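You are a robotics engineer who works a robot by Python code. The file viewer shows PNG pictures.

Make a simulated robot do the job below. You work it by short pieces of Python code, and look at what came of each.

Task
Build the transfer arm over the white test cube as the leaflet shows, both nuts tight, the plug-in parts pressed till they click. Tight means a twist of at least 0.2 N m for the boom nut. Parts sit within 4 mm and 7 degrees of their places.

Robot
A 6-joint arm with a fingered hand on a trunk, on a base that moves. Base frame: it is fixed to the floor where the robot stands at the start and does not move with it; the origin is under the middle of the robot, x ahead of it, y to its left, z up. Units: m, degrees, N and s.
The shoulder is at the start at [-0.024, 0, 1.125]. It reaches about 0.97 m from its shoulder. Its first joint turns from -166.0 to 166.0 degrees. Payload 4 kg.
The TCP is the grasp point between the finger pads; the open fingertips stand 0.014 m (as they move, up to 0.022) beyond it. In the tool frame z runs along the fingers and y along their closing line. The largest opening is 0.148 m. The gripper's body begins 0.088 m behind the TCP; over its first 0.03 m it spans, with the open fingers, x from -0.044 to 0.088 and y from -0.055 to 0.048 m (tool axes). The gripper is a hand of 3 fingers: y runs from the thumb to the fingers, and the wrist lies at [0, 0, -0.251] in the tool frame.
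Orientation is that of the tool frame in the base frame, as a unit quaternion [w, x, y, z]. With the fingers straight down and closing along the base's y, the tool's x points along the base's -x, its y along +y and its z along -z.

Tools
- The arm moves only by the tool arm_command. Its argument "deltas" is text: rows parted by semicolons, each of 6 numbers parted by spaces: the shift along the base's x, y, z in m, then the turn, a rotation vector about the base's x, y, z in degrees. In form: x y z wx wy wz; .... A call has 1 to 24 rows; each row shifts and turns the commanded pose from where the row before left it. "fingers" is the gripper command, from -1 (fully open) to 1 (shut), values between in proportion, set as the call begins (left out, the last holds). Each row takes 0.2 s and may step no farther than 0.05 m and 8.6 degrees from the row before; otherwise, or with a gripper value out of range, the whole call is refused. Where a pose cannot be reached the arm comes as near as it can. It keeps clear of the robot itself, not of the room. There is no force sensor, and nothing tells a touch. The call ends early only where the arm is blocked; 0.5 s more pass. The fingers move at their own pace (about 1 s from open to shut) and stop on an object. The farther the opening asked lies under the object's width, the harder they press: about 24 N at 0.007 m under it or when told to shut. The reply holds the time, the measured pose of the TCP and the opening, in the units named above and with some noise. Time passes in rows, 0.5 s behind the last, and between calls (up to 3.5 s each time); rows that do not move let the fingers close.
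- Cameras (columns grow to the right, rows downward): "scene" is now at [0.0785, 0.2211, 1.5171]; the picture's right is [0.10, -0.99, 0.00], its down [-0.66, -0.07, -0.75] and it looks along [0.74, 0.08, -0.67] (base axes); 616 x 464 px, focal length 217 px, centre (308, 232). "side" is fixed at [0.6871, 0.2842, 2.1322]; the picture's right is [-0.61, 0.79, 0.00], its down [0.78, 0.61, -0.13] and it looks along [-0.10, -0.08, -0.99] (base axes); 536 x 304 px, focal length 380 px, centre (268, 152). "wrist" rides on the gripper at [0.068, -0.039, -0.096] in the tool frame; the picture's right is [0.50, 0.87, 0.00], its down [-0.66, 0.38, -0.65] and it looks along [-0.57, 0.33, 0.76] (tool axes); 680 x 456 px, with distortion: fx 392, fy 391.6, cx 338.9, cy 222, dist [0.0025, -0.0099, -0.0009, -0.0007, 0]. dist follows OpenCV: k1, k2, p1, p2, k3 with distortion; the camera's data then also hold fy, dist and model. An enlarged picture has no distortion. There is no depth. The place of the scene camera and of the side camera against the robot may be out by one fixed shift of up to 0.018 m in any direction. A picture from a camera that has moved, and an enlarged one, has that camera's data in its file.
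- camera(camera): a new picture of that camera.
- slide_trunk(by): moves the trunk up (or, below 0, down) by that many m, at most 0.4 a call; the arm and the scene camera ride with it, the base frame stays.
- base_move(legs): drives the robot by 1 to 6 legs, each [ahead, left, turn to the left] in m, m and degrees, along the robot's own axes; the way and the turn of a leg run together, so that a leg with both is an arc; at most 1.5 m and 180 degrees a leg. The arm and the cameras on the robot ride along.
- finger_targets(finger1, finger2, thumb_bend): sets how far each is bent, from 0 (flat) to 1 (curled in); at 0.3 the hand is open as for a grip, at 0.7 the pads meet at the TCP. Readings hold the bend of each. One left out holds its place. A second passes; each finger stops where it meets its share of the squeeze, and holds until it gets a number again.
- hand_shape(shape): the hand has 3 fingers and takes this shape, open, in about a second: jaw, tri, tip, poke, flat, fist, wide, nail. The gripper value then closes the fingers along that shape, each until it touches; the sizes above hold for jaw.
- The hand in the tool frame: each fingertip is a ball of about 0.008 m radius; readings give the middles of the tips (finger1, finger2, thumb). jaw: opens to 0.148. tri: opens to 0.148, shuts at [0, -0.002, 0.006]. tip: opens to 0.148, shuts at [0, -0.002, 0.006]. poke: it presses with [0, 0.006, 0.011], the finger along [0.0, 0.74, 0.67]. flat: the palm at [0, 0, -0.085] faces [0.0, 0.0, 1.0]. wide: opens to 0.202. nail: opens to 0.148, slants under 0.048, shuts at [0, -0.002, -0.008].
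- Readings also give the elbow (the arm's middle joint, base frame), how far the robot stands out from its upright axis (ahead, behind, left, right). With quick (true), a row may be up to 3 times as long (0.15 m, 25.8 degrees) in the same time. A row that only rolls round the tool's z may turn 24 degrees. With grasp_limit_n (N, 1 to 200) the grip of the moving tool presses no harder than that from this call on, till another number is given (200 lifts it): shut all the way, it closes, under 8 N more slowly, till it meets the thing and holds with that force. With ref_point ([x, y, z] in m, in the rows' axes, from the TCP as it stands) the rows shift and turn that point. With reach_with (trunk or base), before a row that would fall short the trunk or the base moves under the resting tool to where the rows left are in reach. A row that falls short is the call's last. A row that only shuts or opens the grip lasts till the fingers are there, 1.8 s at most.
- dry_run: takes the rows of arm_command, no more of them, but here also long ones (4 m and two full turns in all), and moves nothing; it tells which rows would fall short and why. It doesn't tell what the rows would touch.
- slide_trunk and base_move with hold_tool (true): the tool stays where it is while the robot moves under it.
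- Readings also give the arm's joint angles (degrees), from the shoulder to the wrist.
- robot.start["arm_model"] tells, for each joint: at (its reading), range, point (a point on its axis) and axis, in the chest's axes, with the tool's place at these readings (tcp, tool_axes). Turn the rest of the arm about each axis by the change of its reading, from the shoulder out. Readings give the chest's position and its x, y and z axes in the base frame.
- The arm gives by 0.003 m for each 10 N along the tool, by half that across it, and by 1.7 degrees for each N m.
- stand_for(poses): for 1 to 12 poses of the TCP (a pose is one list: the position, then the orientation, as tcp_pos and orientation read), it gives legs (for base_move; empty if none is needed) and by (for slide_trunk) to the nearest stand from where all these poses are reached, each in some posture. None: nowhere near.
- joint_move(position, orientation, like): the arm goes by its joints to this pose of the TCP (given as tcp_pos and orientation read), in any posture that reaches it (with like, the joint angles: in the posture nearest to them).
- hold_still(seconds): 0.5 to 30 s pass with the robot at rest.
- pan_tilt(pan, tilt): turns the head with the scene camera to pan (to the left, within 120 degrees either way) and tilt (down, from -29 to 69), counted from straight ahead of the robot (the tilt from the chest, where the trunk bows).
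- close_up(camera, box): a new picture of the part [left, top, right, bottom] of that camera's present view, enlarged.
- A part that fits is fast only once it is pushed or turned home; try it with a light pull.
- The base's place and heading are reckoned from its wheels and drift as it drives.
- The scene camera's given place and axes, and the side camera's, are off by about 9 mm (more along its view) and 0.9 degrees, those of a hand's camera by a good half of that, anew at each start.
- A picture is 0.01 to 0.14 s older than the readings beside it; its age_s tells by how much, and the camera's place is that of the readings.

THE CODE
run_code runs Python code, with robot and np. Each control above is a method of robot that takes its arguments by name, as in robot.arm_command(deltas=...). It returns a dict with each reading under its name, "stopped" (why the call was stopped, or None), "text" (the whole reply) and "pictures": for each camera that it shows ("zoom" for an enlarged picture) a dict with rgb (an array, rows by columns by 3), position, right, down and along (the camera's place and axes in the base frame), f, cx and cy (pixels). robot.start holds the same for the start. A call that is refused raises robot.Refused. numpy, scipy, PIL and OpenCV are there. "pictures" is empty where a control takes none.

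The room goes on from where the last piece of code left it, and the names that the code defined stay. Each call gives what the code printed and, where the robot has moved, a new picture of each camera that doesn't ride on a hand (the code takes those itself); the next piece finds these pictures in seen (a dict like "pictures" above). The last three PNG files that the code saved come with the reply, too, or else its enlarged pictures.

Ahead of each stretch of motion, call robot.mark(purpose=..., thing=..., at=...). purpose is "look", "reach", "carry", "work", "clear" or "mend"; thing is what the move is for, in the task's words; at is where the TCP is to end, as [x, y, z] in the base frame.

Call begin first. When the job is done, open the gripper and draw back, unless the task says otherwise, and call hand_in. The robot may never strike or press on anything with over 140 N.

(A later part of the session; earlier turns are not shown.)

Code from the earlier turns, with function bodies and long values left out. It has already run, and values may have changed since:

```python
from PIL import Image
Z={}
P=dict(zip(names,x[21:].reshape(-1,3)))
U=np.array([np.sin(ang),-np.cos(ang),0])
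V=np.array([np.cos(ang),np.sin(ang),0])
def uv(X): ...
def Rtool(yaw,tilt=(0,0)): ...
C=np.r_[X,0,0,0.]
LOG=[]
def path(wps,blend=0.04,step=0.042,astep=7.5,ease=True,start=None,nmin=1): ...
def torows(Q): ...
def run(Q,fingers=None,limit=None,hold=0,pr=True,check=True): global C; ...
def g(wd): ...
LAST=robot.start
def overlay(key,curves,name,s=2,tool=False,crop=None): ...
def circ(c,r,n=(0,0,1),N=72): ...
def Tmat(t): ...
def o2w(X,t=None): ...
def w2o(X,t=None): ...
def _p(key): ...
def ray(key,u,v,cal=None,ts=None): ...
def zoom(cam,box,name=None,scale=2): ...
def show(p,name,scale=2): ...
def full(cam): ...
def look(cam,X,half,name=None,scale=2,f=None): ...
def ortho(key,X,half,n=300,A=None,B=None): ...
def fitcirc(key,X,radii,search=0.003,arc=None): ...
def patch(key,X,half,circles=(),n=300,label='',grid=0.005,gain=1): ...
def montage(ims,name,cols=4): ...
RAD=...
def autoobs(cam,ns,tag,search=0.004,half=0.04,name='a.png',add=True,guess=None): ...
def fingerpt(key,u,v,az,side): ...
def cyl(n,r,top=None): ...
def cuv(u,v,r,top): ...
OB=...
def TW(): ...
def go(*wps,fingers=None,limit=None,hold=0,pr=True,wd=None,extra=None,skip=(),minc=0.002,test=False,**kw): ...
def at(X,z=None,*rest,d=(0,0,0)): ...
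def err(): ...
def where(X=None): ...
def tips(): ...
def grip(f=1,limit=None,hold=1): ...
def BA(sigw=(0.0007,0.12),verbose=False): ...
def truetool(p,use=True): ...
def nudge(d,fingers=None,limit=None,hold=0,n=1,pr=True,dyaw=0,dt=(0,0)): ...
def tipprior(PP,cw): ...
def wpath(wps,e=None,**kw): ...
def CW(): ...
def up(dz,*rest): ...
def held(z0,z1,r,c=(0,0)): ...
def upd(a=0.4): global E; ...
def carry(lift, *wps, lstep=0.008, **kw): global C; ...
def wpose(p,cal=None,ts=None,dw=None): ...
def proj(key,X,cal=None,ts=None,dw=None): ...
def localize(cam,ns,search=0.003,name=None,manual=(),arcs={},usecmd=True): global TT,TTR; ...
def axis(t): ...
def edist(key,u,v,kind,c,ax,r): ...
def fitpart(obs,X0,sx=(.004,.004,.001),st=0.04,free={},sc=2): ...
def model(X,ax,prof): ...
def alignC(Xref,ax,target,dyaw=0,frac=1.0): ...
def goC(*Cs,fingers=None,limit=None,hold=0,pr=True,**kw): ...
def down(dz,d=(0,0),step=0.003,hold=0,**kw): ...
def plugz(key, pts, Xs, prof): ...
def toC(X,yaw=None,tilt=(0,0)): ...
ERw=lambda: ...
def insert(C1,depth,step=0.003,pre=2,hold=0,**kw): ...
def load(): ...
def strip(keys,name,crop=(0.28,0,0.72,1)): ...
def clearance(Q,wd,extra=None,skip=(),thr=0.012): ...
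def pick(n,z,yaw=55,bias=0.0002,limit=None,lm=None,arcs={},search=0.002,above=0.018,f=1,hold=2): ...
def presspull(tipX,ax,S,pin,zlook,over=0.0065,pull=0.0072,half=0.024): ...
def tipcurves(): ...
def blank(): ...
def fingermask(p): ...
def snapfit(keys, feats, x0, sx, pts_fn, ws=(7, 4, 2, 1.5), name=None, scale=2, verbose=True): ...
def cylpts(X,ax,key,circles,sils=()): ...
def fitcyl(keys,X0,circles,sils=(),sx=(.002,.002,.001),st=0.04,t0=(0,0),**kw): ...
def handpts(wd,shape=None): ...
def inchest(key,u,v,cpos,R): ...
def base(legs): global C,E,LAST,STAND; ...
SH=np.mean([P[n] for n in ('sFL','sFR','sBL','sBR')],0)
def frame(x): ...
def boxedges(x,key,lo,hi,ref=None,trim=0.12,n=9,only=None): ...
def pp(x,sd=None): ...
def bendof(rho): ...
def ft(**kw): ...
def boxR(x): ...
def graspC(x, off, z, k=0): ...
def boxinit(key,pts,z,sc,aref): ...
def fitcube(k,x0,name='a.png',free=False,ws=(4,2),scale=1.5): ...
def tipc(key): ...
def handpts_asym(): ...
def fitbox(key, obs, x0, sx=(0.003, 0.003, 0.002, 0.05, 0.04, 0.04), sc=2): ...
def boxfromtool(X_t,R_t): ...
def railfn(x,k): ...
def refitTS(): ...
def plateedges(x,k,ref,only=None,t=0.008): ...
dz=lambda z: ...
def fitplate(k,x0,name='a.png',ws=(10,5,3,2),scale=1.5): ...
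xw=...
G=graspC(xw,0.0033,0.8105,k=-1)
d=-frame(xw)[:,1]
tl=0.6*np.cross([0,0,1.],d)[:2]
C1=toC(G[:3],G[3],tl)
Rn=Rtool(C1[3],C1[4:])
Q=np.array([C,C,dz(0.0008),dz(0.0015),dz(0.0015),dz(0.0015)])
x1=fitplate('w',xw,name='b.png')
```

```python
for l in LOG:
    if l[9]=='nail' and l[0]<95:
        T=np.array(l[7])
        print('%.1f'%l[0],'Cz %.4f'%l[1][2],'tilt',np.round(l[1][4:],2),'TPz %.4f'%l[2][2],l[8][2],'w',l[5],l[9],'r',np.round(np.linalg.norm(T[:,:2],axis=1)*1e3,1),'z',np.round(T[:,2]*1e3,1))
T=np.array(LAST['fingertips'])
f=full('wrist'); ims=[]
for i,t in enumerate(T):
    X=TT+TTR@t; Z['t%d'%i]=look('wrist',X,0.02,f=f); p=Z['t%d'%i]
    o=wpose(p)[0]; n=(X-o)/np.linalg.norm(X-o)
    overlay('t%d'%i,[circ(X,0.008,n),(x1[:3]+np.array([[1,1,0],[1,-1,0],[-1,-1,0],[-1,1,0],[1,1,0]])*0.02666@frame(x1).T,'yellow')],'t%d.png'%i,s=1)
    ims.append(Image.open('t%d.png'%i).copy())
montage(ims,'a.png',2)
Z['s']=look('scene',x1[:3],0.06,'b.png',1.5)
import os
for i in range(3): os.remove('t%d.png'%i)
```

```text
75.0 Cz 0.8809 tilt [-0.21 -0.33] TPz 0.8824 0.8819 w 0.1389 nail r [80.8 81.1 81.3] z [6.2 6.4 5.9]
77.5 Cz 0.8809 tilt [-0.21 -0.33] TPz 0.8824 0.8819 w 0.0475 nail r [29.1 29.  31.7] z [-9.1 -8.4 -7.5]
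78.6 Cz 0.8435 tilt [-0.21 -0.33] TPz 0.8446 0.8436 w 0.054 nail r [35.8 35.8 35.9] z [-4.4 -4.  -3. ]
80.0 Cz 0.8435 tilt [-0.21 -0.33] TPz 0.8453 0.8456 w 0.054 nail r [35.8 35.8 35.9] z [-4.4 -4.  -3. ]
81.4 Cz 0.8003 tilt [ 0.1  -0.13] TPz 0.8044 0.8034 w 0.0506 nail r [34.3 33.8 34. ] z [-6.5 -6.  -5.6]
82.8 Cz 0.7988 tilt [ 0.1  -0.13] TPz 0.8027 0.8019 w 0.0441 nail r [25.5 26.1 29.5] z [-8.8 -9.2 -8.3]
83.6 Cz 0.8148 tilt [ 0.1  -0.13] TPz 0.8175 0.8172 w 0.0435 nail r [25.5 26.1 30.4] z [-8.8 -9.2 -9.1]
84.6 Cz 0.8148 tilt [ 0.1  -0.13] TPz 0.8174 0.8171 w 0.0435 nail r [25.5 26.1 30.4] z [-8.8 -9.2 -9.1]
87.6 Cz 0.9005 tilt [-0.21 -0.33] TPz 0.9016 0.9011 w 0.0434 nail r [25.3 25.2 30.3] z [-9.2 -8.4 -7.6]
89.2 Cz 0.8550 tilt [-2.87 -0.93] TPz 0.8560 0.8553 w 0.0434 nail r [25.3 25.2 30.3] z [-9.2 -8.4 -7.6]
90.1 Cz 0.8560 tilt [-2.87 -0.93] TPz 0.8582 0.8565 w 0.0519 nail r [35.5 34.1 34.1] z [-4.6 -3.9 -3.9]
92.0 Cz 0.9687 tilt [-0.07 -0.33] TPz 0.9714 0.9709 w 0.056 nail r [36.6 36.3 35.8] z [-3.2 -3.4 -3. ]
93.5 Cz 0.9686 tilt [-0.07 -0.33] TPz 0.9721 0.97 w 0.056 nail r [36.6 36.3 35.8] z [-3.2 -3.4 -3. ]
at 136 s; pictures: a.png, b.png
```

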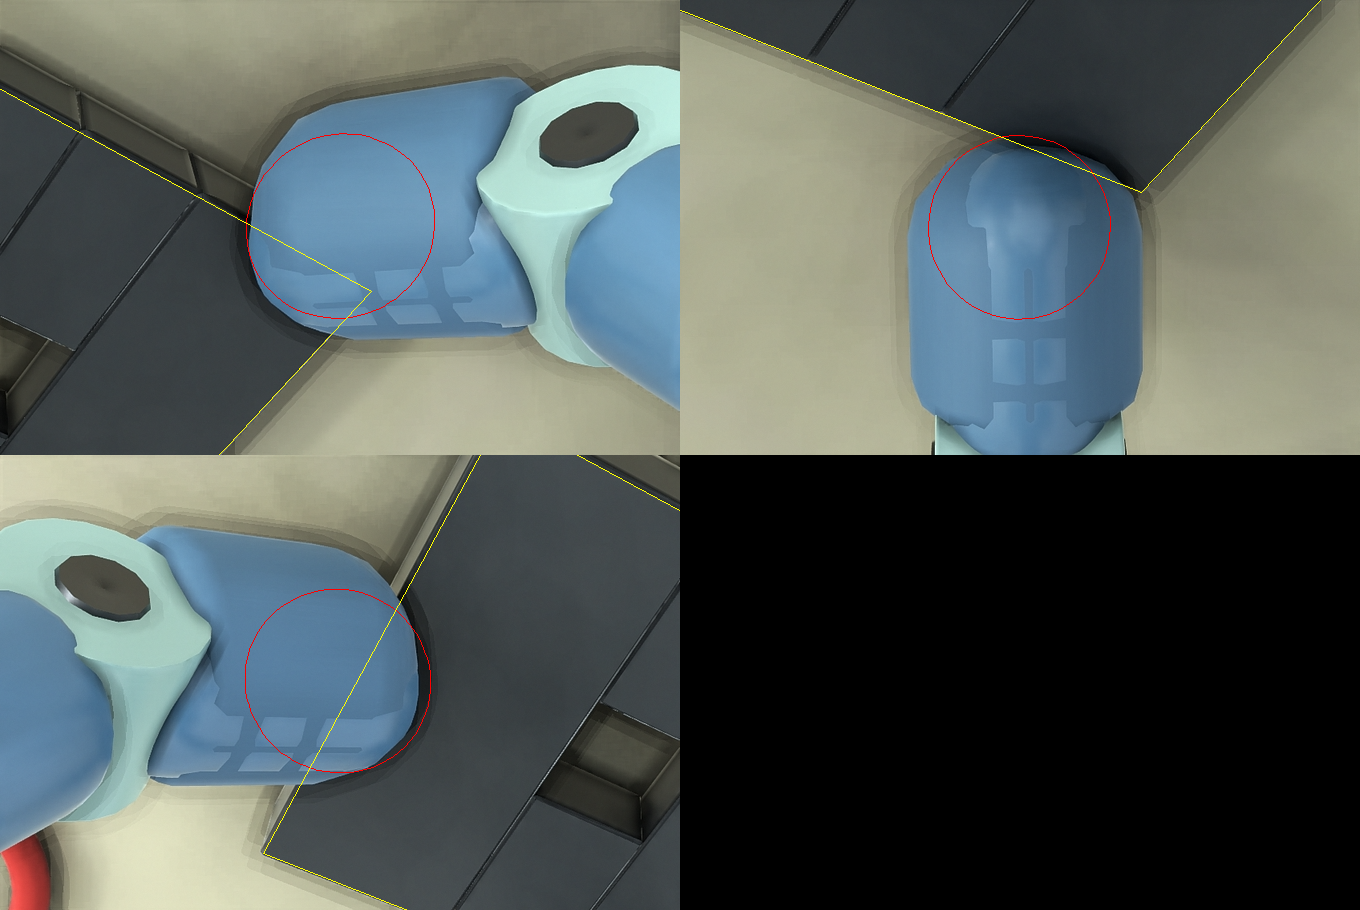

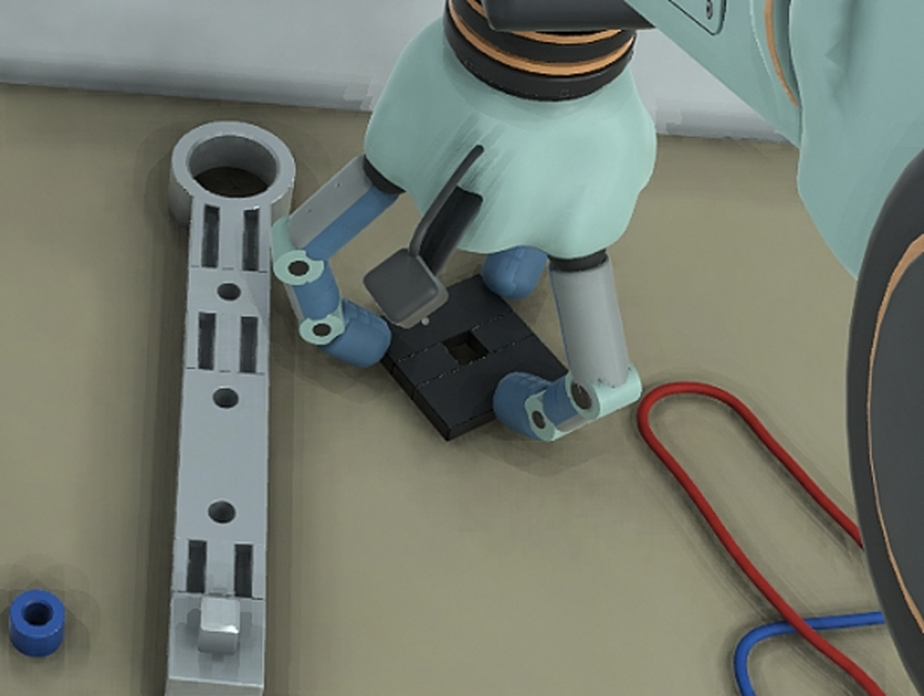

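```python
ydir=Rtool(C[3],C[4:])[:,1]; ydir[2]=0
C0=C.copy(); C0[2]=0.8100; C1=C0.copy(); C1[:3]+=ydir*0.0024
Q=np.array([C,C+(C0-C)*0.5,C0+[0,0,0.0008,0,0,0],C0+[0,0,0.0008,0,0,0],C1+[0,0,0.0008,0,0,0],C1+[0,0,0.0008,0,0,0],C1-[0,0,0.0015,0,0,0],C1-[0,0,0.003,0,0,0]])
run(Q,fingers=g(0.063)); load(); tips()
localize('wrist',[],usecmd=False)
Z['w']=full('wrist')
x1=fitplate('w',xw,name='b.png')
```

```text
t=137.7 tcp [0.6132 0.5967 0.8104] err mm [ 3.03 -1.86  3.44] yaw -35.70 (-35.93) tilt [ 0.49 -0.15] w 0.0625 stop None
z give mm 1.2 (~4 N)
tips r [40.1 38.5 38.2] z [ 0.6  0.8 -0.8] centre [0.95 0.73] R-8 30.96 bend [0.54, 0.54, 0.47]
 resid [ 0.  0. -0.  0.  0.  0.]
 true tcp uvz [-0.3405  0.7814  0.81  ] yaw -35.42 tilt [ 0.49 -0.15] true-cmd [ 2.6  -2.69  3.02]
 snap n [64] median px 0.22
 uvz [-0.3399  0.7794  0.8101] ang 33.40 lean [ 0.29 -0.04] rest [26.73  6.3 ] sd [0.41 0.15 0.62] [0.42 0.6  0.89]
 in tool [ 0.585  -1.9648 -0.1228]
at 138 s; pictures: scene, side, b.png
```

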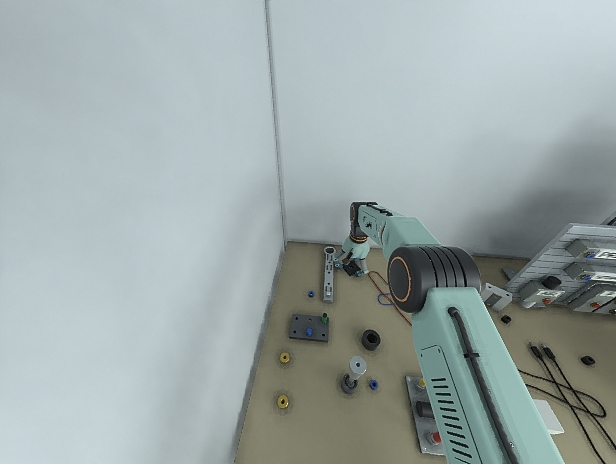

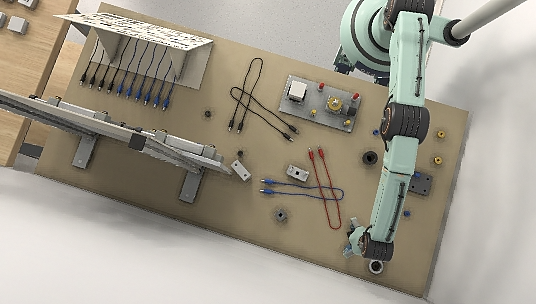

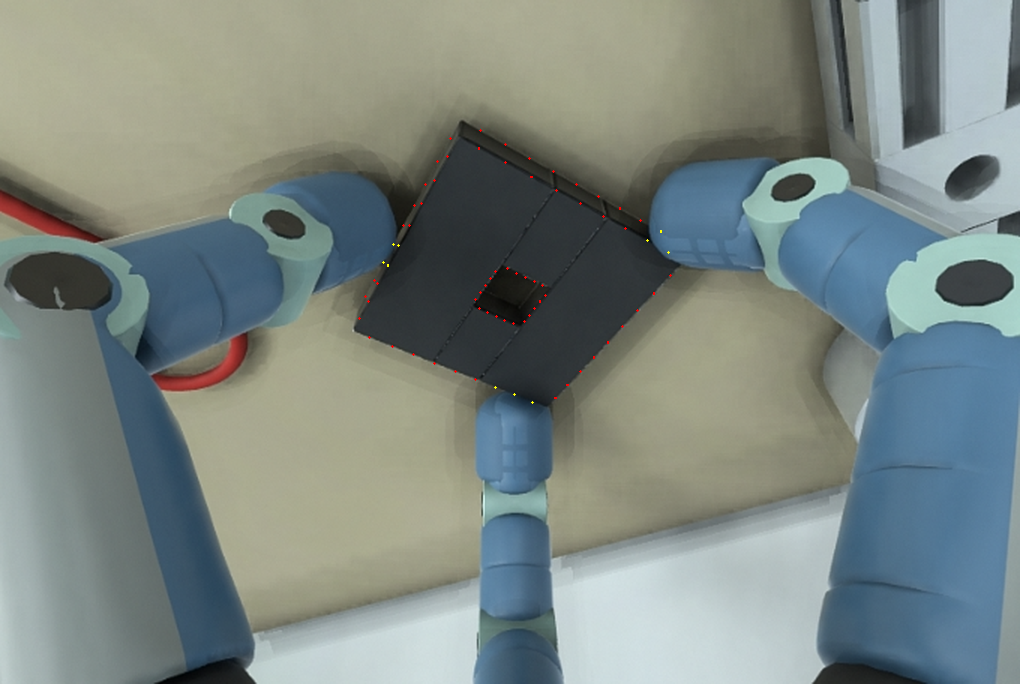

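```python
down(0.0038,step=0.002)
load()
Q=np.array([C,dz(0.0007),dz(0.0012),dz(0.0012),dz(0.0012)])
run(Q,fingers=1,limit=12); load(); tips()
localize('wrist',[],usecmd=False)
Z['w']=full('wrist')
x1=fitplate('w',x1,name='b.png')
```

```text
t=138.6 tcp [0.6131 0.5965 0.8103] err mm [ 2.94 -2.05  7.08] yaw -35.69 (-35.93) tilt [ 0.37 -0.1 ] w 0.0624 stop None
z give mm 4.9 (~16 N)
t=139.7 tcp [0.614  0.5944 0.8081] err mm [ 3.89 -4.12  6.13] yaw -35.81 (-35.93) tilt [ 0.36 -0.2 ] w 0.0562 stop None
z give mm 3.9 (~13 N)
tips r [35.8 35.2 35.2] z [-3.5 -3.9 -0.9] centre [0.33 0.18] R-8 27.41 bend [0.58, 0.58, 0.48]
 resid [0. 0. 0. 0. 0. 0.]
 true tcp uvz [-0.339   0.7809  0.8077] yaw -35.53 tilt [ 0.37 -0.2 ] true-cmd [ 2.63 -4.28  5.71]
 snap n [58] median px 0.26
 uvz [-0.3381  0.7788  0.8099] ang 33.32 lean [-0.35  0.58] rest [26.73  6.34] sd [0.51 0.18 0.73] [0.47 0.66 1.07]
 in tool [ 0.4018 -2.2477 -2.1796]
at 140 s; pictures: scene, side, b.png
```

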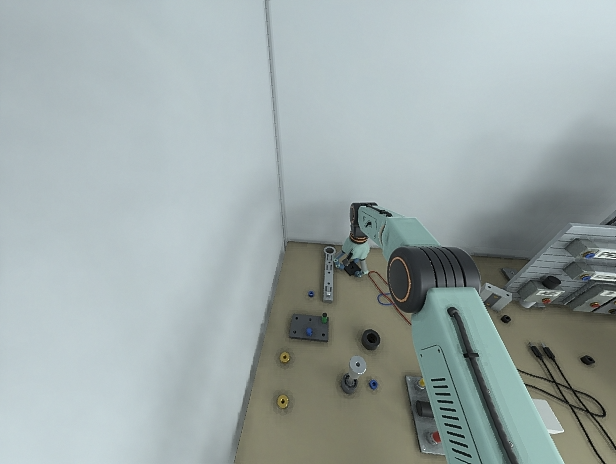

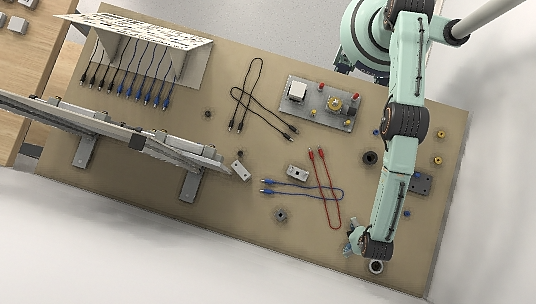

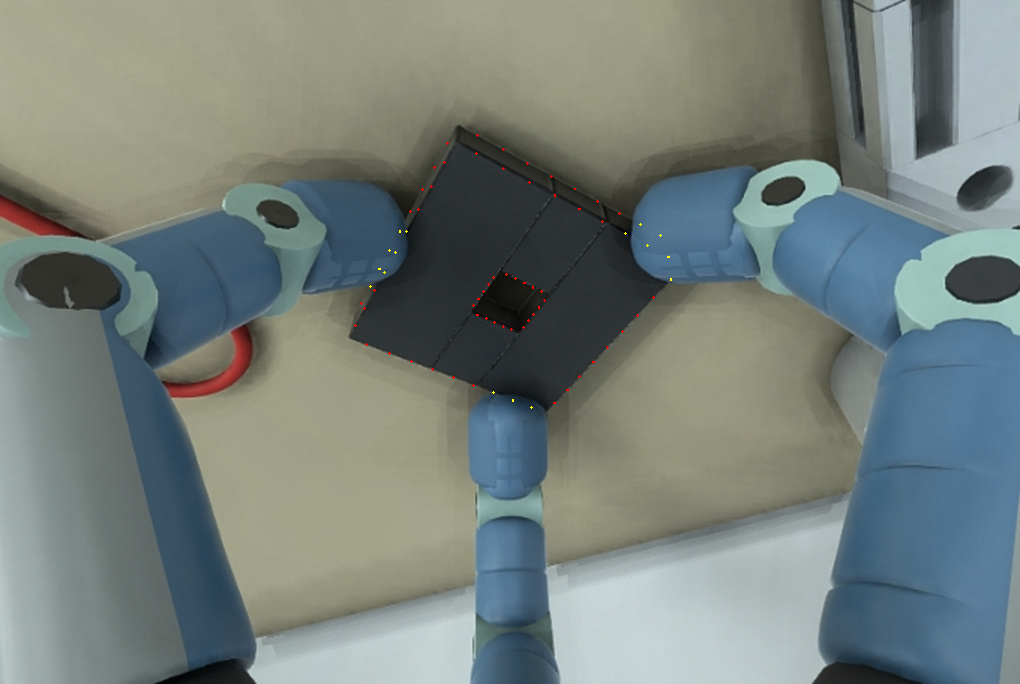

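```python
down(-0.0026,step=0.0013,hold=3); load(); tips()
localize('wrist',[],usecmd=False)
Z['w']=full('wrist')
x1=fitplate('w',x1,name='b.png')
```

```text
t=140.9 tcp [0.6122 0.5952 0.8093] err mm [ 2.04 -3.3   4.66] yaw -35.79 (-35.93) tilt [ 0.36 -0.23] w 0.0561 stop None
z give mm 2.0 (~7 N)
tips r [35.8 35.2 35.2] z [-3.5 -3.9 -0.9] centre [0.33 0.18] R-8 27.41 bend [0.57, 0.57, 0.49]
 resid [0. 0. 0. 0. 0. 0.]
 true tcp uvz [-0.3398  0.7808  0.8084] yaw -35.50 tilt [ 0.36 -0.22] true-cmd [ 2.26 -3.57  3.83]
 snap n [57] median px 0.25
 uvz [-0.3391  0.7792  0.8103] ang 33.32 lean [-0.73  0.75] rest [26.73  6.33] sd [0.47 0.19 0.67] [0.48 0.64 0.94]
 in tool [ 0.2844 -1.7356 -1.8767]
at 141 s; pictures: scene, side, b.png
```

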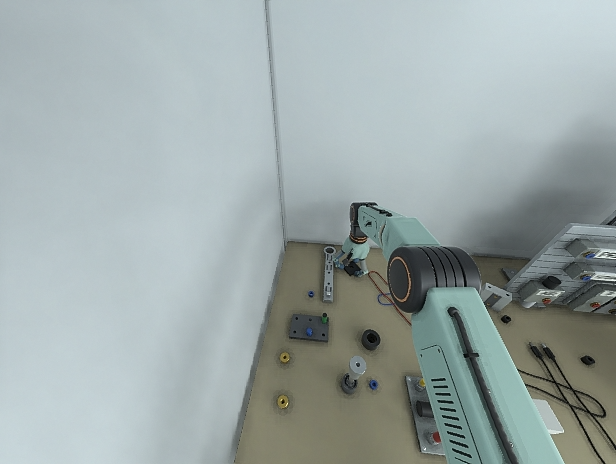

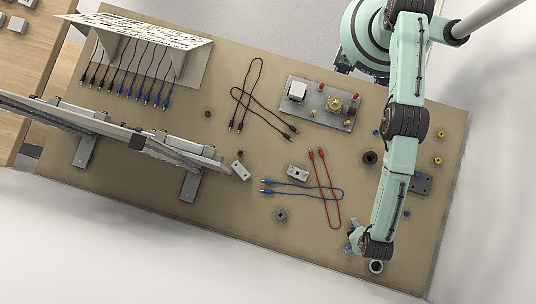

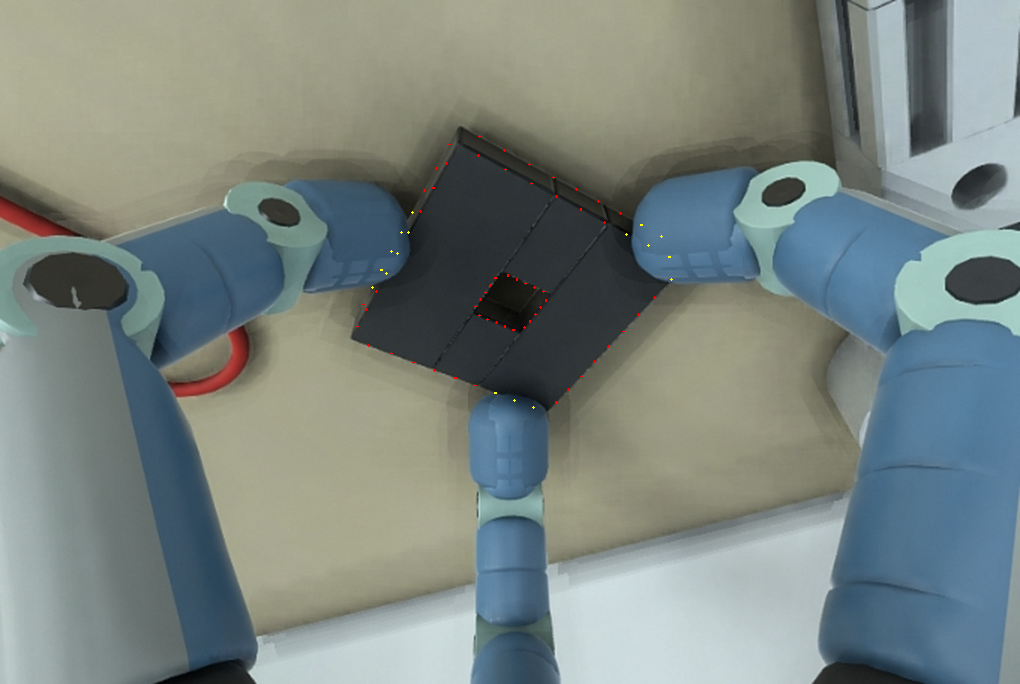

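```python
zz=[0,0.0008,0.0015,0.002,0.002,0.002,0.003,0.0045,0.0065,0.0085]
run(np.array([dz(-a) for a in zz])); load(); tips()
localize('wrist',[])
Z['w']=full('wrist')
x0=x1.copy(); x0[:3]=TT+TTR@np.array([0.0003,-0.0012,-0.001])
x1=fitplate('w',x0,name='b.png')
Z['s']=look('scene',x1[:3],0.05,'a.png',1.5)
```

```text
t=143.1 tcp [0.613  0.5955 0.8158] err mm [ 2.87 -3.07  2.75] yaw -35.81 (-35.93) tilt [ 0.52 -0.3 ] w 0.0563 stop None
z give mm 0.3 (~1 N)
tips r [35.8 35.1 30.9] z [-3.3 -3.  -1.9] centre [0.43 3.16] R-8 26.06 bend [0.57, 0.57, 0.51]
 resid [-0. -0. -0.  0.  0.  0.]
 true tcp uvz [-0.3405  0.7814  0.8151] yaw -35.53 tilt [ 0.52 -0.3 ] true-cmd [ 2.56 -2.7   1.95]
 snap n [57] median px 0.37
 uvz [-0.3423  0.7819  0.8169] ang 33.49 lean [-3.67  3.97] rest [26.73  6.27] sd [0.56 0.18 0.84] [0.56 0.83 1.21]
 in tool [ 1.1569  1.4384 -1.8681]
at 143 s; pictures: scene, side, b.png, a.png
```

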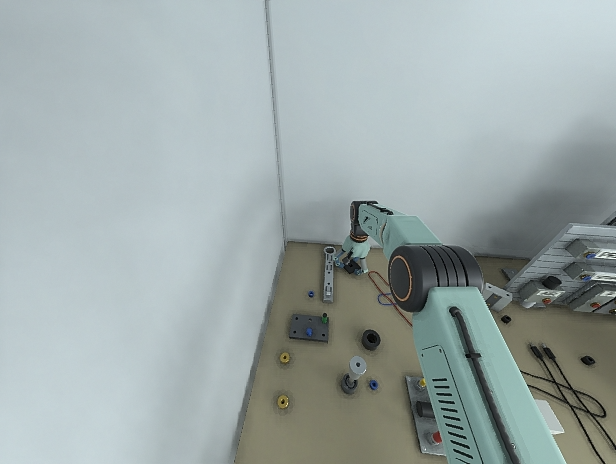

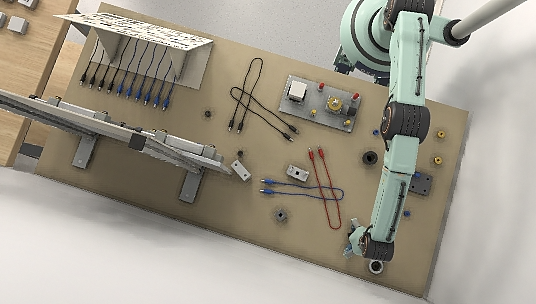

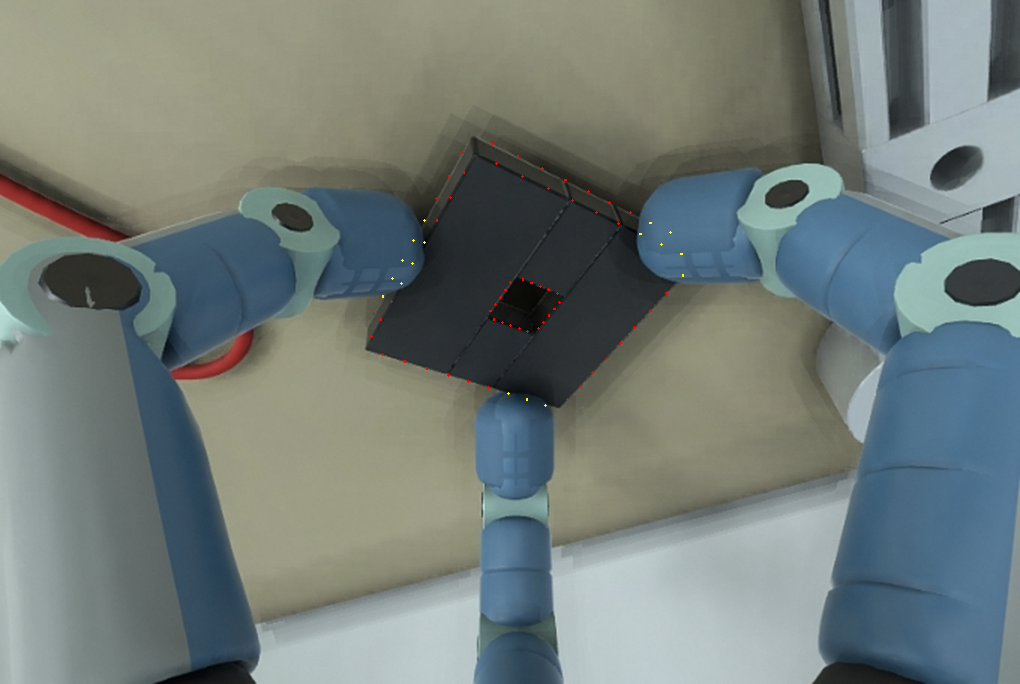

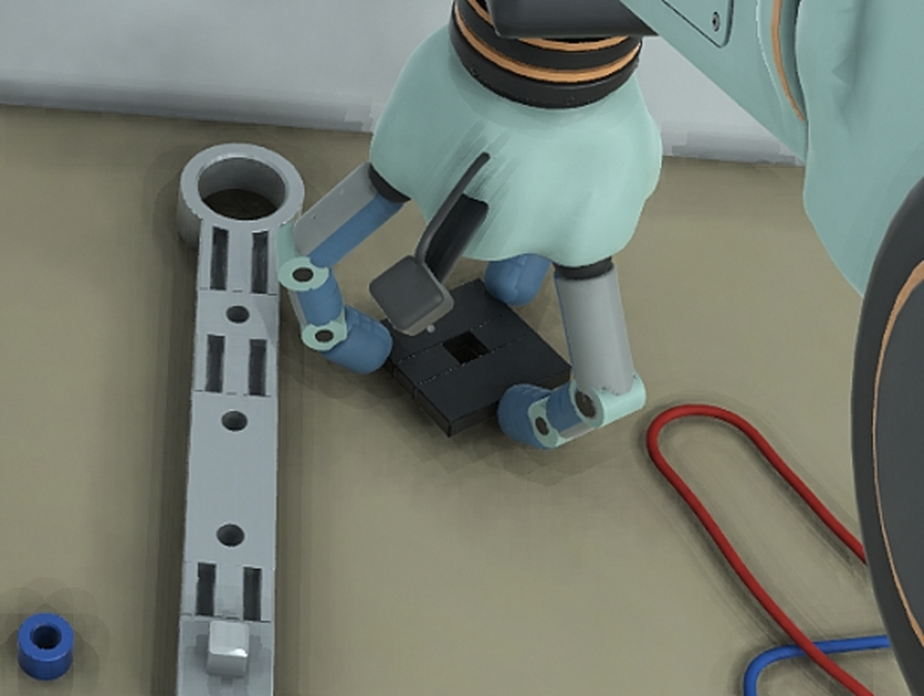

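```python
def intool(x):
    R=TTR.T@frame(x); X=TTR.T@(x[:3]-TT); print('in tool',np.round(X*1e3,2),'normal',np.round(np.degrees(R[:2,2]),2),'ang',round(np.degrees(np.arctan2(R[1,0],R[0,0])),2)); return X,R
Xt,Rt=intool(x1)
robot.mark(purpose='carry',thing='black square plate',at=[float(a) for a in w2o(at(SH,0.90))])
run(np.array([dz(-a) for a in [0,0.002,0.004,0.006,0.008,0.010]])); tips()
localize('wrist',[])
Z['w']=full('wrist')
x0=np.r_[boxfromtool(Xt,Rt),x1[6:]]
x1=fitplate('w',x0,name='b.png'); Xt,Rt=intool(x1)
```

```text
in tool [ 1.16  1.44 -1.87] normal [0.9 5.9] ang -179.91
t=144.6 tcp [0.6131 0.5942 0.826 ] err mm [ 3.01 -4.31  2.91] yaw -35.77 (-35.93) tilt [ 0.58 -0.21] w 0.0564 stop None
tips r [36.7 37.  30.9] z [-2.6 -2.8 -1.9] centre [-0.14  4.15] R-8 27.06 bend [0.57, 0.57, 0.51]
 resid [ 0. -0.  0.  0.  0.  0.]
 true tcp uvz [-0.3395  0.7812  0.8254] yaw -35.49 tilt [ 0.58 -0.2 ] true-cmd [ 2.77 -3.65  2.31]
 snap n [58] median px 0.44
 uvz [-0.3413  0.7823  0.8268] ang 33.06 lean [-3.49  3.75] rest [26.73  6.29] sd [0.67 0.2  0.85] [0.73 0.68 1.04]
 in tool [ 0.84    1.9281 -1.381 ]
in tool [ 0.84  1.93 -1.38] normal [0.99 5.62] ang -179.43
at 145 s; pictures: scene, side, b.png
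```

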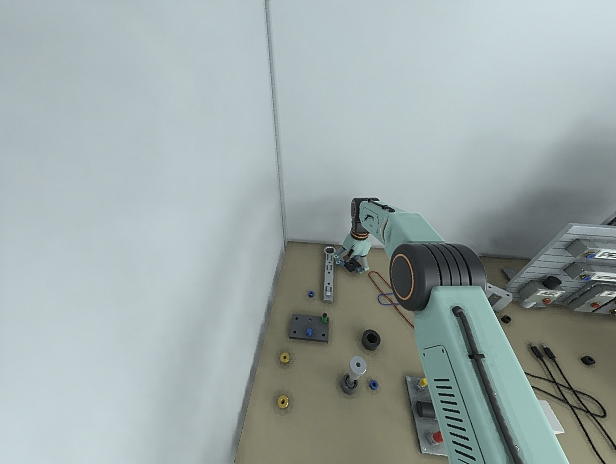

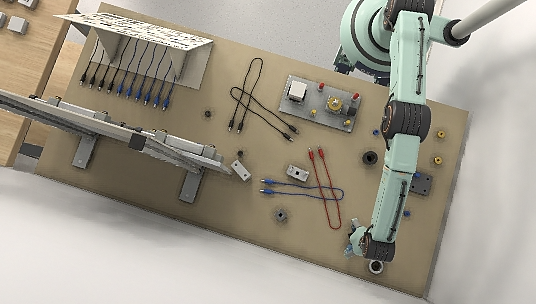

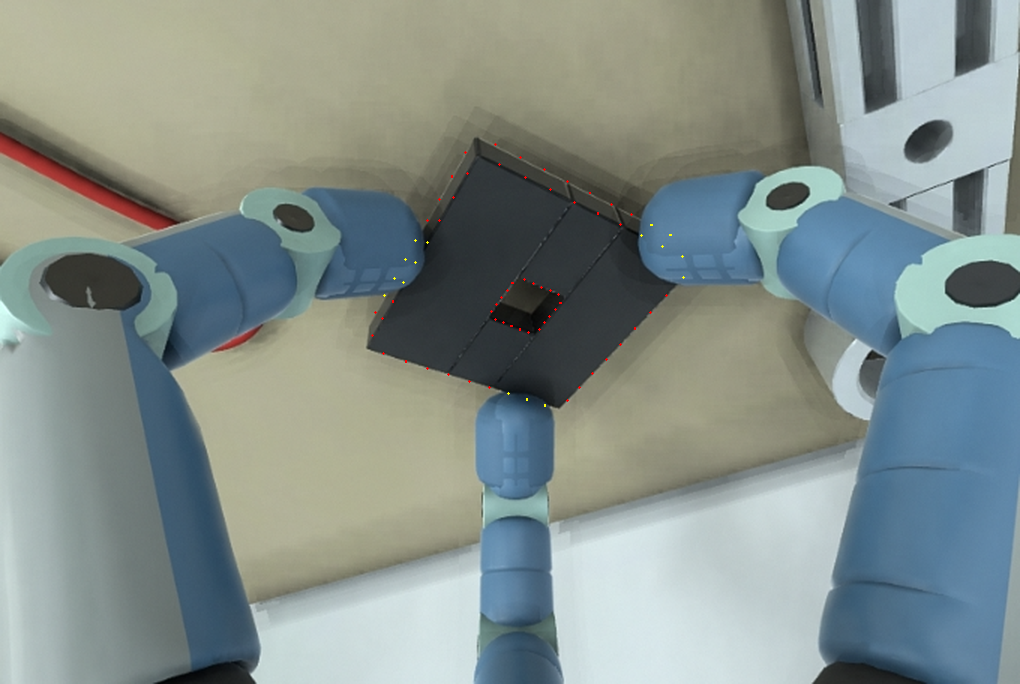

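```python
for n in ['redFL','redFR','yelBL','yelBR']: print(n,uv(P[n]-SH),RAD[n])
print(uv(SH), [ (uv(np.r_[c,t]),r) for c,r,t in OB['motor']], [ (uv(np.r_[c,t]),r) for c,r,t in OB['gear']])
def boxC(x,X,ang):
    # command that brings box x (world fit) upright, centre to X, angle to ang (deg)
    return alignC(x[:3],frame(x)[:,2],X,dyaw=ang-np.degrees(x[3]))
Ch=boxC(x1,at(SH,0.8914+0.008+0.005),90); Cs=boxC(x1,at(SH,0.8675),90); print(Ch,Cs)
for wd in (0.056,0.066):
    print(clearance(np.array([Ch,Cs]),wd,skip=('shaft',)))
Cm=C+(Ch-C)*0.25; Cm[2]=0.905; Cn=C+(Ch-C)*0.8; Cn[2]=Ch[2]+0.012
Q=path([dz(-0.02),Cm,Cn,Ch],step=0.035,blend=0.04); print(len(Q)); print(np.round(Q,3))
pl=np.array([[a,b,0.004,0.005] for a in (-.024,0,.024) for b in (-.022,0,.026)])
print(clearance(Q,0.056,pl,thr=0.03))
blank()
```

```text
Traceback (most recent call last):
  File "code108", line 1, in <module>
    for n in ['redFL','redFR','yelBL','yelBR']: print(n,uv(P[n]-SH),RAD[n])
                                                                    ~~~^^^
KeyError: 'redFL'
at 145 s; pictures: none, as the robot has not moved
```

```python
for n in ['redFL','redFR','yelBL','yelBR']: print(n,uv(P[n]-SH),RAD.get(n))
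print({k:(np.round(uv(P[k]),4).tolist(),RAD.get(k)) for k in P})
print(uv(SH), [ (uv(np.r_[c,t]),r) for c,r,t in OB['motor']], [ (uv(np.r_[c,t]),r) for c,r,t in OB['gear']])
def boxC(x,X,ang):
    return alignC(x[:3],frame(x)[:,2],X,dyaw=ang-np.degrees(x[3]))
Ch=boxC(x1,at(SH,0.8914+0.008+0.005),90); Cs=boxC(x1,at(SH,0.8675),90); print(Ch,Cs)
for wd in (0.056,0.066):
    print(clearance(np.array([Ch,Cs]),wd,skip=('shaft',)))
Cm=C+(Ch-C)*0.25; Cm[2]=0.905; Cn=C+(Ch-C)*0.8; Cn[2]=Ch[2]+0.012
Q=path([dz(-0.02),Cm,Cn,Ch],step=0.035,blend=0.04); print(len(Q)); print(np.round(Q,3))
pl=np.array([[a,b,0.004,0.005] for a in (-.024,0,.024) for b in (-.022,0,.026)])
print(clearance(Q,0.056,pl,thr=0.03))
Z['s']=look('scene',SH,0.08,'a.png',1.5)
```

```text
redFL [-0.0618 -0.0479  0.0417] None
redFR [ 0.0618 -0.0478  0.0417] None
yelBL [-0.0618  0.0481  0.0293] None
yelBR [0.0619 0.048  0.0293] None
{'blk1': ([0.1318, 0.6207, 0.8179], [0.0042, 0.01]), 'blk2': ([0.2869, 0.519, 0.8179], [0.0042, 0.01]), 'blueA': ([-0.3042, 0.4038, 0.8143], [0.0043, 0.009]), 'blueB': ([-0.4818, 0.6473, 0.8143], [0.0043, 0.009]), 'bplug': ([-0.4764, 0.5108, 0.8349], [0.0064]), 'bush': ([-0.3039, 0.5039, 0.8442], [0.0129, 0.024]), 'cBL': ([-0.2131, 0.4254, 0.8113], None), 'cBR': ([0.0445, 0.4251, 0.8113], None), 'cFL': ([-0.2129, 0.2996, 0.8112], [0.0036]), 'cFR': ([0.0443, 0.2996, 0.8113], None), 'cw': ([-0.0666, 0.7825, 0.8291], None), 'green': ([-0.4345, 0.5529, 0.8526], [0.0064]), 'h1': ([-0.4241, 0.687, 0.8229], [0.0044]), 'h2': ([-0.4238, 0.7346, 0.823], [0.0044]), 'h3': ([-0.4237, 0.7837, 0.8229], [0.0041]), 'nut1': ([-0.5225, 0.3455, 0.8247], [0.00425, 0.012]), 'nut2': ([-0.5343, 0.4388, 0.8247], [0.00425, 0.012]), 'peg': ([-0.4241, 0.6386, 0.8355], None), 'plate': ([-0.3349, 0.7764, 0.8109], None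), 'rblock': ([-0.0797, 0.628, 0.8287], None), 'red1': ([-0.4351, 0.511, 0.8564], [0.0057]), 'red2': ([-0.5187, 0.5533, 0.8564], [0.0057]), 'ring': ([-0.4235, 0.8486, 0.8224], [0.0169, 0.0238]), 'rod1': ([-0.1037, 0.6331, 0.9593], None), 'sBL': ([-0.1941, 0.4103, 0.8304], [0.00415, 0.00895]), 'sBR': ([-0.0704, 0.4102, 0.8304], [0.00415, 0.00895]), 'sFL': ([-0.1942, 0.3143, 0.8304], [0.00415, 0.00895]), 'sFR': ([-0.0705, 0.3144, 0.8305], [0.00415, 0.00895]), 'shaft': ([-0.1322, 0.3627, 0.8914], None), 'sl1': ([0.0863, 0.6915, 0.8728], [0.0043]), 'sl2': ([0.1274, 0.6667, 0.8729], [0.0043]), 'stem': ([-0.3667, 0.3973, 0.9522], [0.0042, 0.017]), 'washer': ([-0.2751, 0.3286, 0.8102], [0.0102, 0.0228]), 'yel1': ([-0.5187, 0.5109, 0.8448], [0.005]), 'yel2': ([-0.4766, 0.5529, 0.845], [0.005]), 'redFL': ([-0.1941, 0.3144, 0.8721], None), 'yelBL': ([-0.1941, 0.4104, 0.8598], None), 'redFR': ([-0.0705, 0.3145, 0.8722], None), 'yelBR': ([-0.0704, 0.4103, 0.8597], None), 'washer_old': ([-0.275, 0.3287, 0.8101], None), 'washer2': ([-0.2746, 0.3313, 0.8101], [0.0102, 0.0228])}
[-0.1323  0.3623  0.8304] [(array([-0.175,  0.364,  0.848]), 0.016), (array([-0.2  ,  0.364,  0.848]), 0.016)] [(array([-0.1506,  0.3463,  0.8515]), 0.011), (array([-0.1506,  0.3643,  0.8515]), 0.011), (array([-0.1506,  0.3823,  0.8515]), 0.011), (array([-0.1326,  0.3463,  0.8515]), 0.011), (array([-0.1326,  0.3643,  0.8515]), 0.011), (array([-0.1326,  0.3823,  0.8515]), 0.011), (array([-0.1146,  0.3463,  0.8515]), 0.011), (array([-0.1146,  0.3643,  0.8515]), 0.011), (array([-0.1146,  0.3823,  0.8515]), 0.011)]
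[ 0.2918  0.2563  0.9005 21.0211  4.7994  2.9801] [ 0.2918  0.2563  0.8636 21.0211  4.7994  2.9801]
{'gear': 8.1}
{'gear': 6.1}
17
[[  0.61    0.599   0.823 -35.929   0.56   -0.117]
 [  0.608   0.596   0.839 -35.588   0.585  -0.099]
 [  0.589   0.576   0.859 -32.231   0.835   0.084]
 [  0.569   0.554   0.875 -28.567   1.108   0.283]
 [  0.548   0.532   0.891 -24.885   1.382   0.483]
 [  0.526   0.509   0.902 -20.966   1.674   0.696]
 [  0.504   0.484   0.906 -16.858   1.98    0.92 ]
 [  0.48    0.459   0.907 -12.711   2.288   1.145]
 [  0.457   0.434   0.908  -8.564   2.597   1.371]
 [  0.434   0.409   0.909  -4.416   2.906   1.597]
 [  0.411   0.384   0.91   -0.269   3.215   1.822]
 [  0.388   0.359   0.911   3.878   3.523   2.048]
 [  0.364   0.334   0.911   8.027   3.832   2.273]
 [  0.341   0.309   0.909  12.168   4.14    2.499]
 [  0.318   0.285   0.905  16.288   4.447   2.723]
 [  0.301   0.266   0.902  19.375   4.677   2.891]
 [  0.292   0.256   0.901  21.021   4.799   2.98 ]]
{'shaft': 2.1, 'boom': 11.2, 'table': 13.1}
at 145 s; pictures: a.png
```

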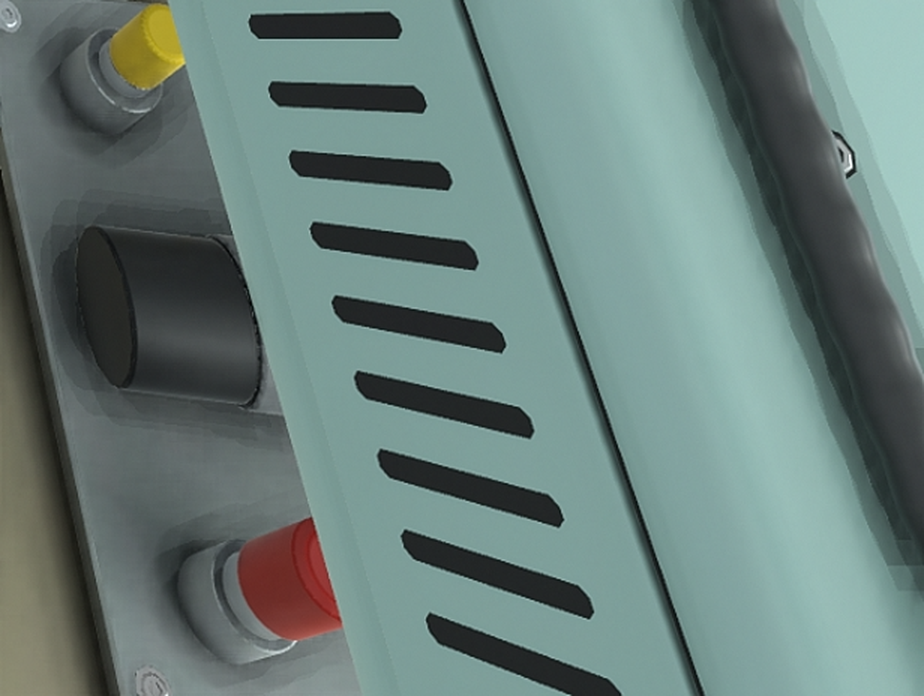

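```python
Ch2=Ch+[0,0,0.003,0,0,0]; Cn[2]+=0.004
Q=path([dz(-0.02),Cm,Cn,Ch2],step=0.035,blend=0.04)
run(Q); tips()
localize('wrist',[])
Z['w']=full('wrist'); show('w','a.png',2)
x0=np.r_[boxfromtool(Xt,Rt),x1[6:]]
x1=fitplate('w',x0,name='b.png'); Xt,Rt=intool(x1)
Z['s']=look('scene',at(SH,0.89),0.07,'c.png',1.5)
```

```text
t=148.3 tcp [0.2942 0.253  0.9036] err mm [ 2.43 -3.24  0.05] yaw 21.09 (21.02) tilt [4.95 2.91] w 0.0566 stop None
tips r [36.4 36.  31. ] z [-3.2 -2.1 -0.8] centre [0.13 3.6 ] R-8 26.6 bend [0.57, 0.57, 0.51]
 resid [0. 0. 0. 0. 0. 0.]
 true tcp uvz [-0.1309  0.3635  0.9043] yaw 21.38 tilt [4.94 2.93] true-cmd [ 2.96 -3.15  0.78]
 snap n [58] median px 0.26
 uvz [-0.1328  0.3628  0.9054] ang 89.68 lean [ 0.71 -0.07] rest [26.73  6.36] sd [0.36 0.53 0.75] [0.58 0.9  0.85]
 in tool [ 0.7091  1.9947 -0.9387]
in tool [ 0.71  1.99 -0.94] normal [1.01 4.96] ang -179.16
at 148 s; pictures: scene, side, a.png, b.png, c.png
```

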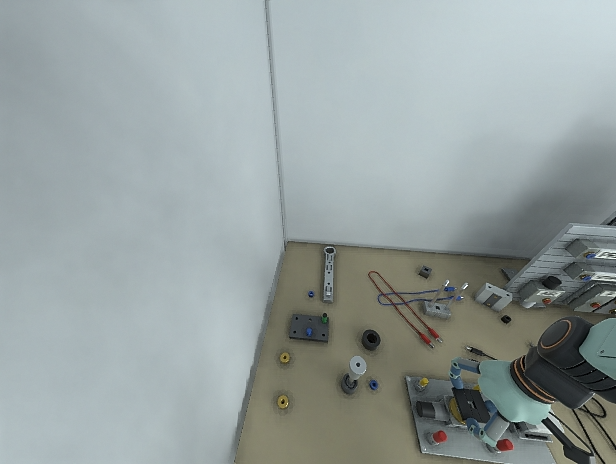

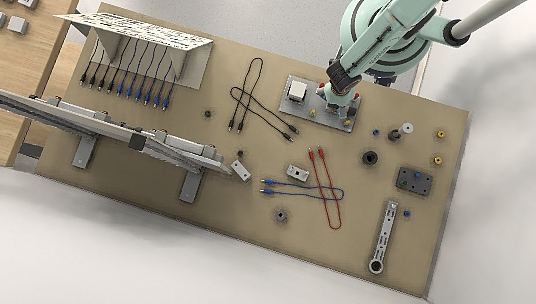

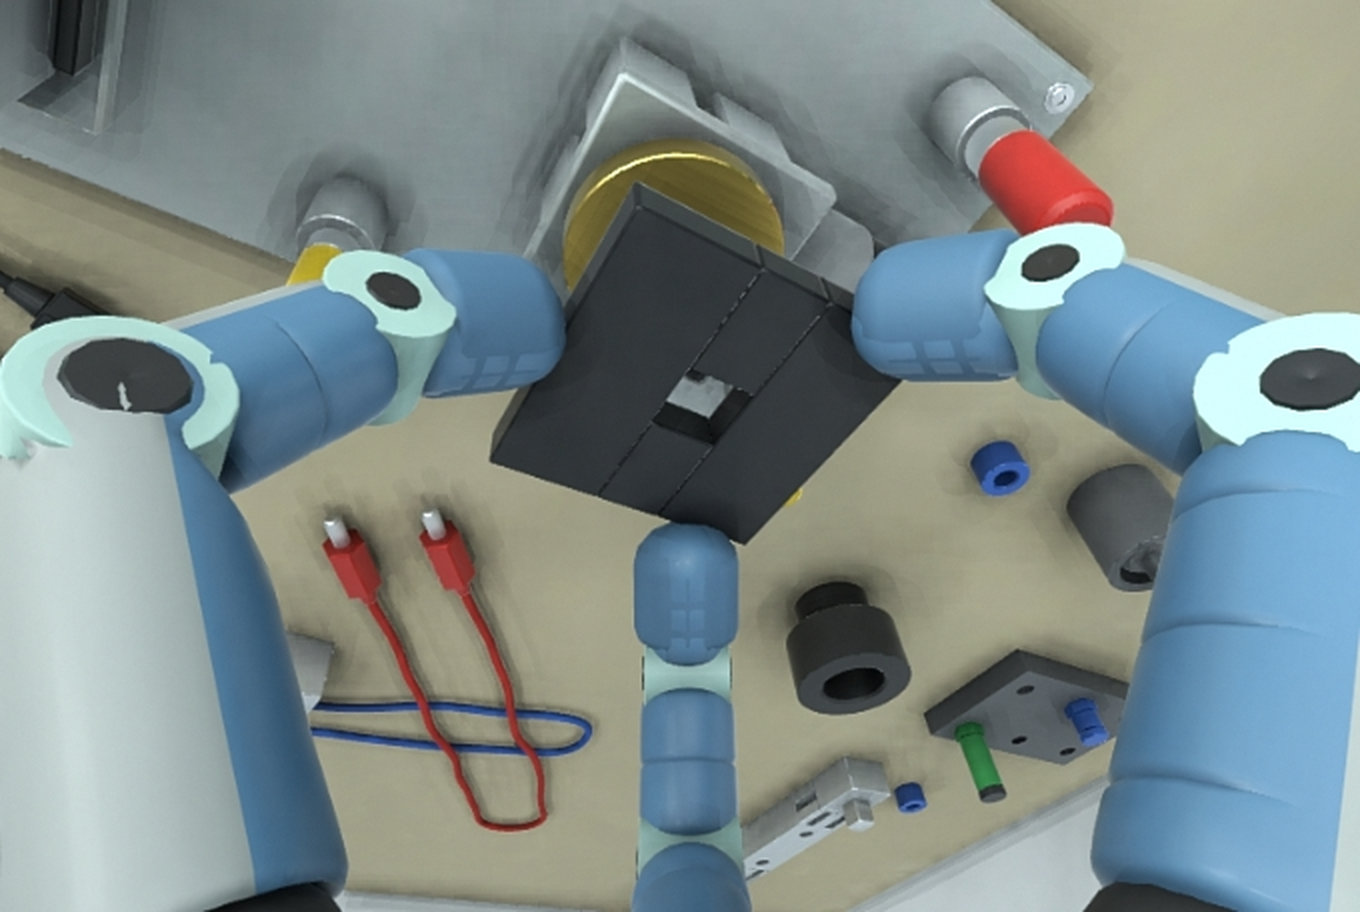

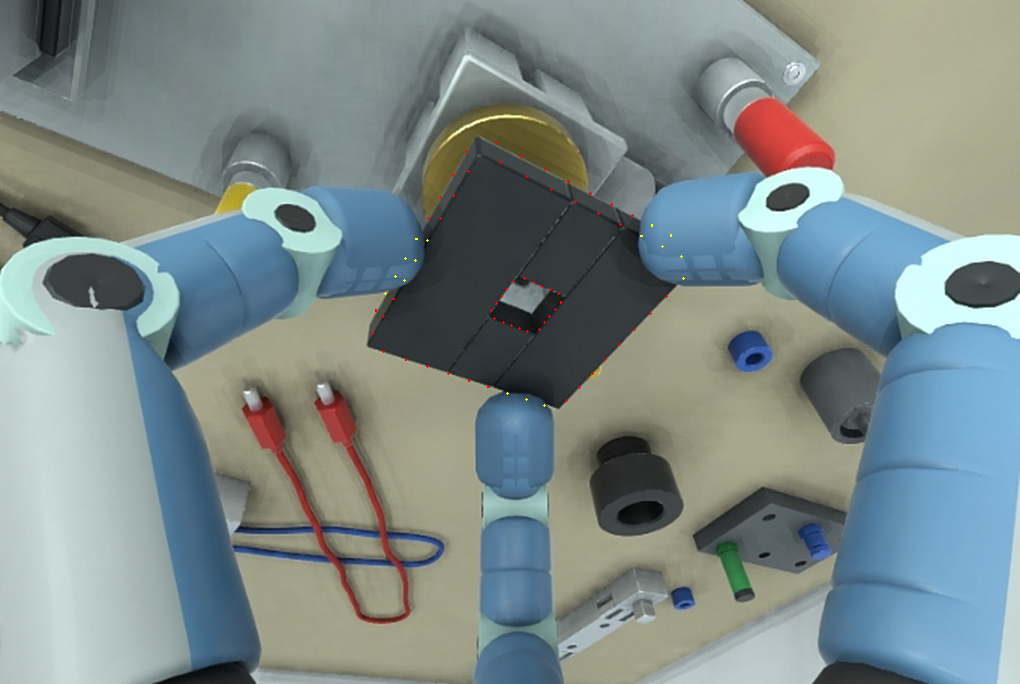

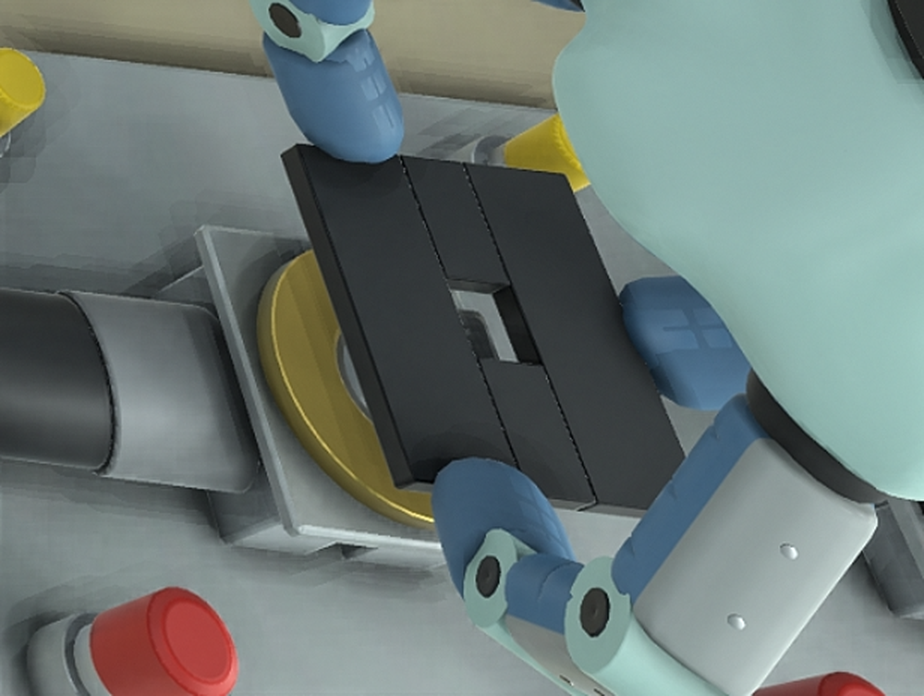

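```python
L,ims=localize('wrist',['cFL','blueA','bush'],search=0.002,name='c.png')
x0=np.r_[boxfromtool(Xt,Rt),x1[6:]]
Z['wz']=look('wrist',x0[:3],0.04); Z['sz']=look('scene',x0[:3],0.045)
x2=fitplate('wz',x0,name=None,ws=(8,5,3,2)); 
x3=fitplate('sz',x2,name=None,ws=(10,6,4,3))
def sq(X,h,z=None,R=None):
    R=np.array([U,V,[0,0,1]]).T if R is None else R
    return np.array(at(X,z))+np.array([[1,1,0],[1,-1,0],[-1,-1,0],[-1,1,0],[1,1,0]])*h@R.T
def platecurves(x): 
    R=frame(x); return [sq(x[:3],x[6],R=R),sq(x[:3]-R[:,2]*0.008,x[6],R=R),sq(x[:3],x[7],R=R),(sq(x[:3]-R[:,2]*0.008,x[7],R=R),'orange')]
Z['wh']=look('wrist',x0[:3],0.014); 
overlay('wh',platecurves(x2)+[(sq(P['shaft'],0.006),'cyan')],'a.png',s=1.5)
overlay('sz',platecurves(x2)+[(sq(P['shaft'],0.006),'cyan'),(circ(at(SH,0.8595),0.0228),'cyan'),(circ(P['redFL'],0.006),'cyan')],'b.png',s=2)
```

```text
cFL [ 0.85 -0.92] r [3.64]
  blueA [ 1.59 -1.36] r [4.3  9.04]
  bush [ 1.88 -2.15] r [12.7 24. ]
 resid [ 0.1  0.5  0.4 -0.5  0.3 -0.2 -0.3  0.2  0.3  0.1  0.1 -0.1]
 true tcp uvz [-0.1313  0.3638  0.9044] yaw 21.42 tilt [4.98 2.91] true-cmd [ 3.14 -2.71  0.92]
 snap n [58] median px 0.49
 uvz [-0.1332  0.3633  0.9051] ang 89.97 lean [ 1.23 -0.14] rest [26.73  6.27] sd [0.25 0.35 0.53] [0.37 0.66 0.66]
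 in tool [ 0.4884  2.016  -0.515 ]
 snap n [55] median px 0.35
 uvz [-0.133   0.3636  0.9054] ang 90.59 lean [ 0.82 -0.01] rest [26.73  6.34] sd [0.6  0.67 1.4 ] [0.3  0.39 0.55]
 in tool [ 0.2488  1.7545 -0.7509]
at 148 s; pictures: c.png, a.png, b.png
```

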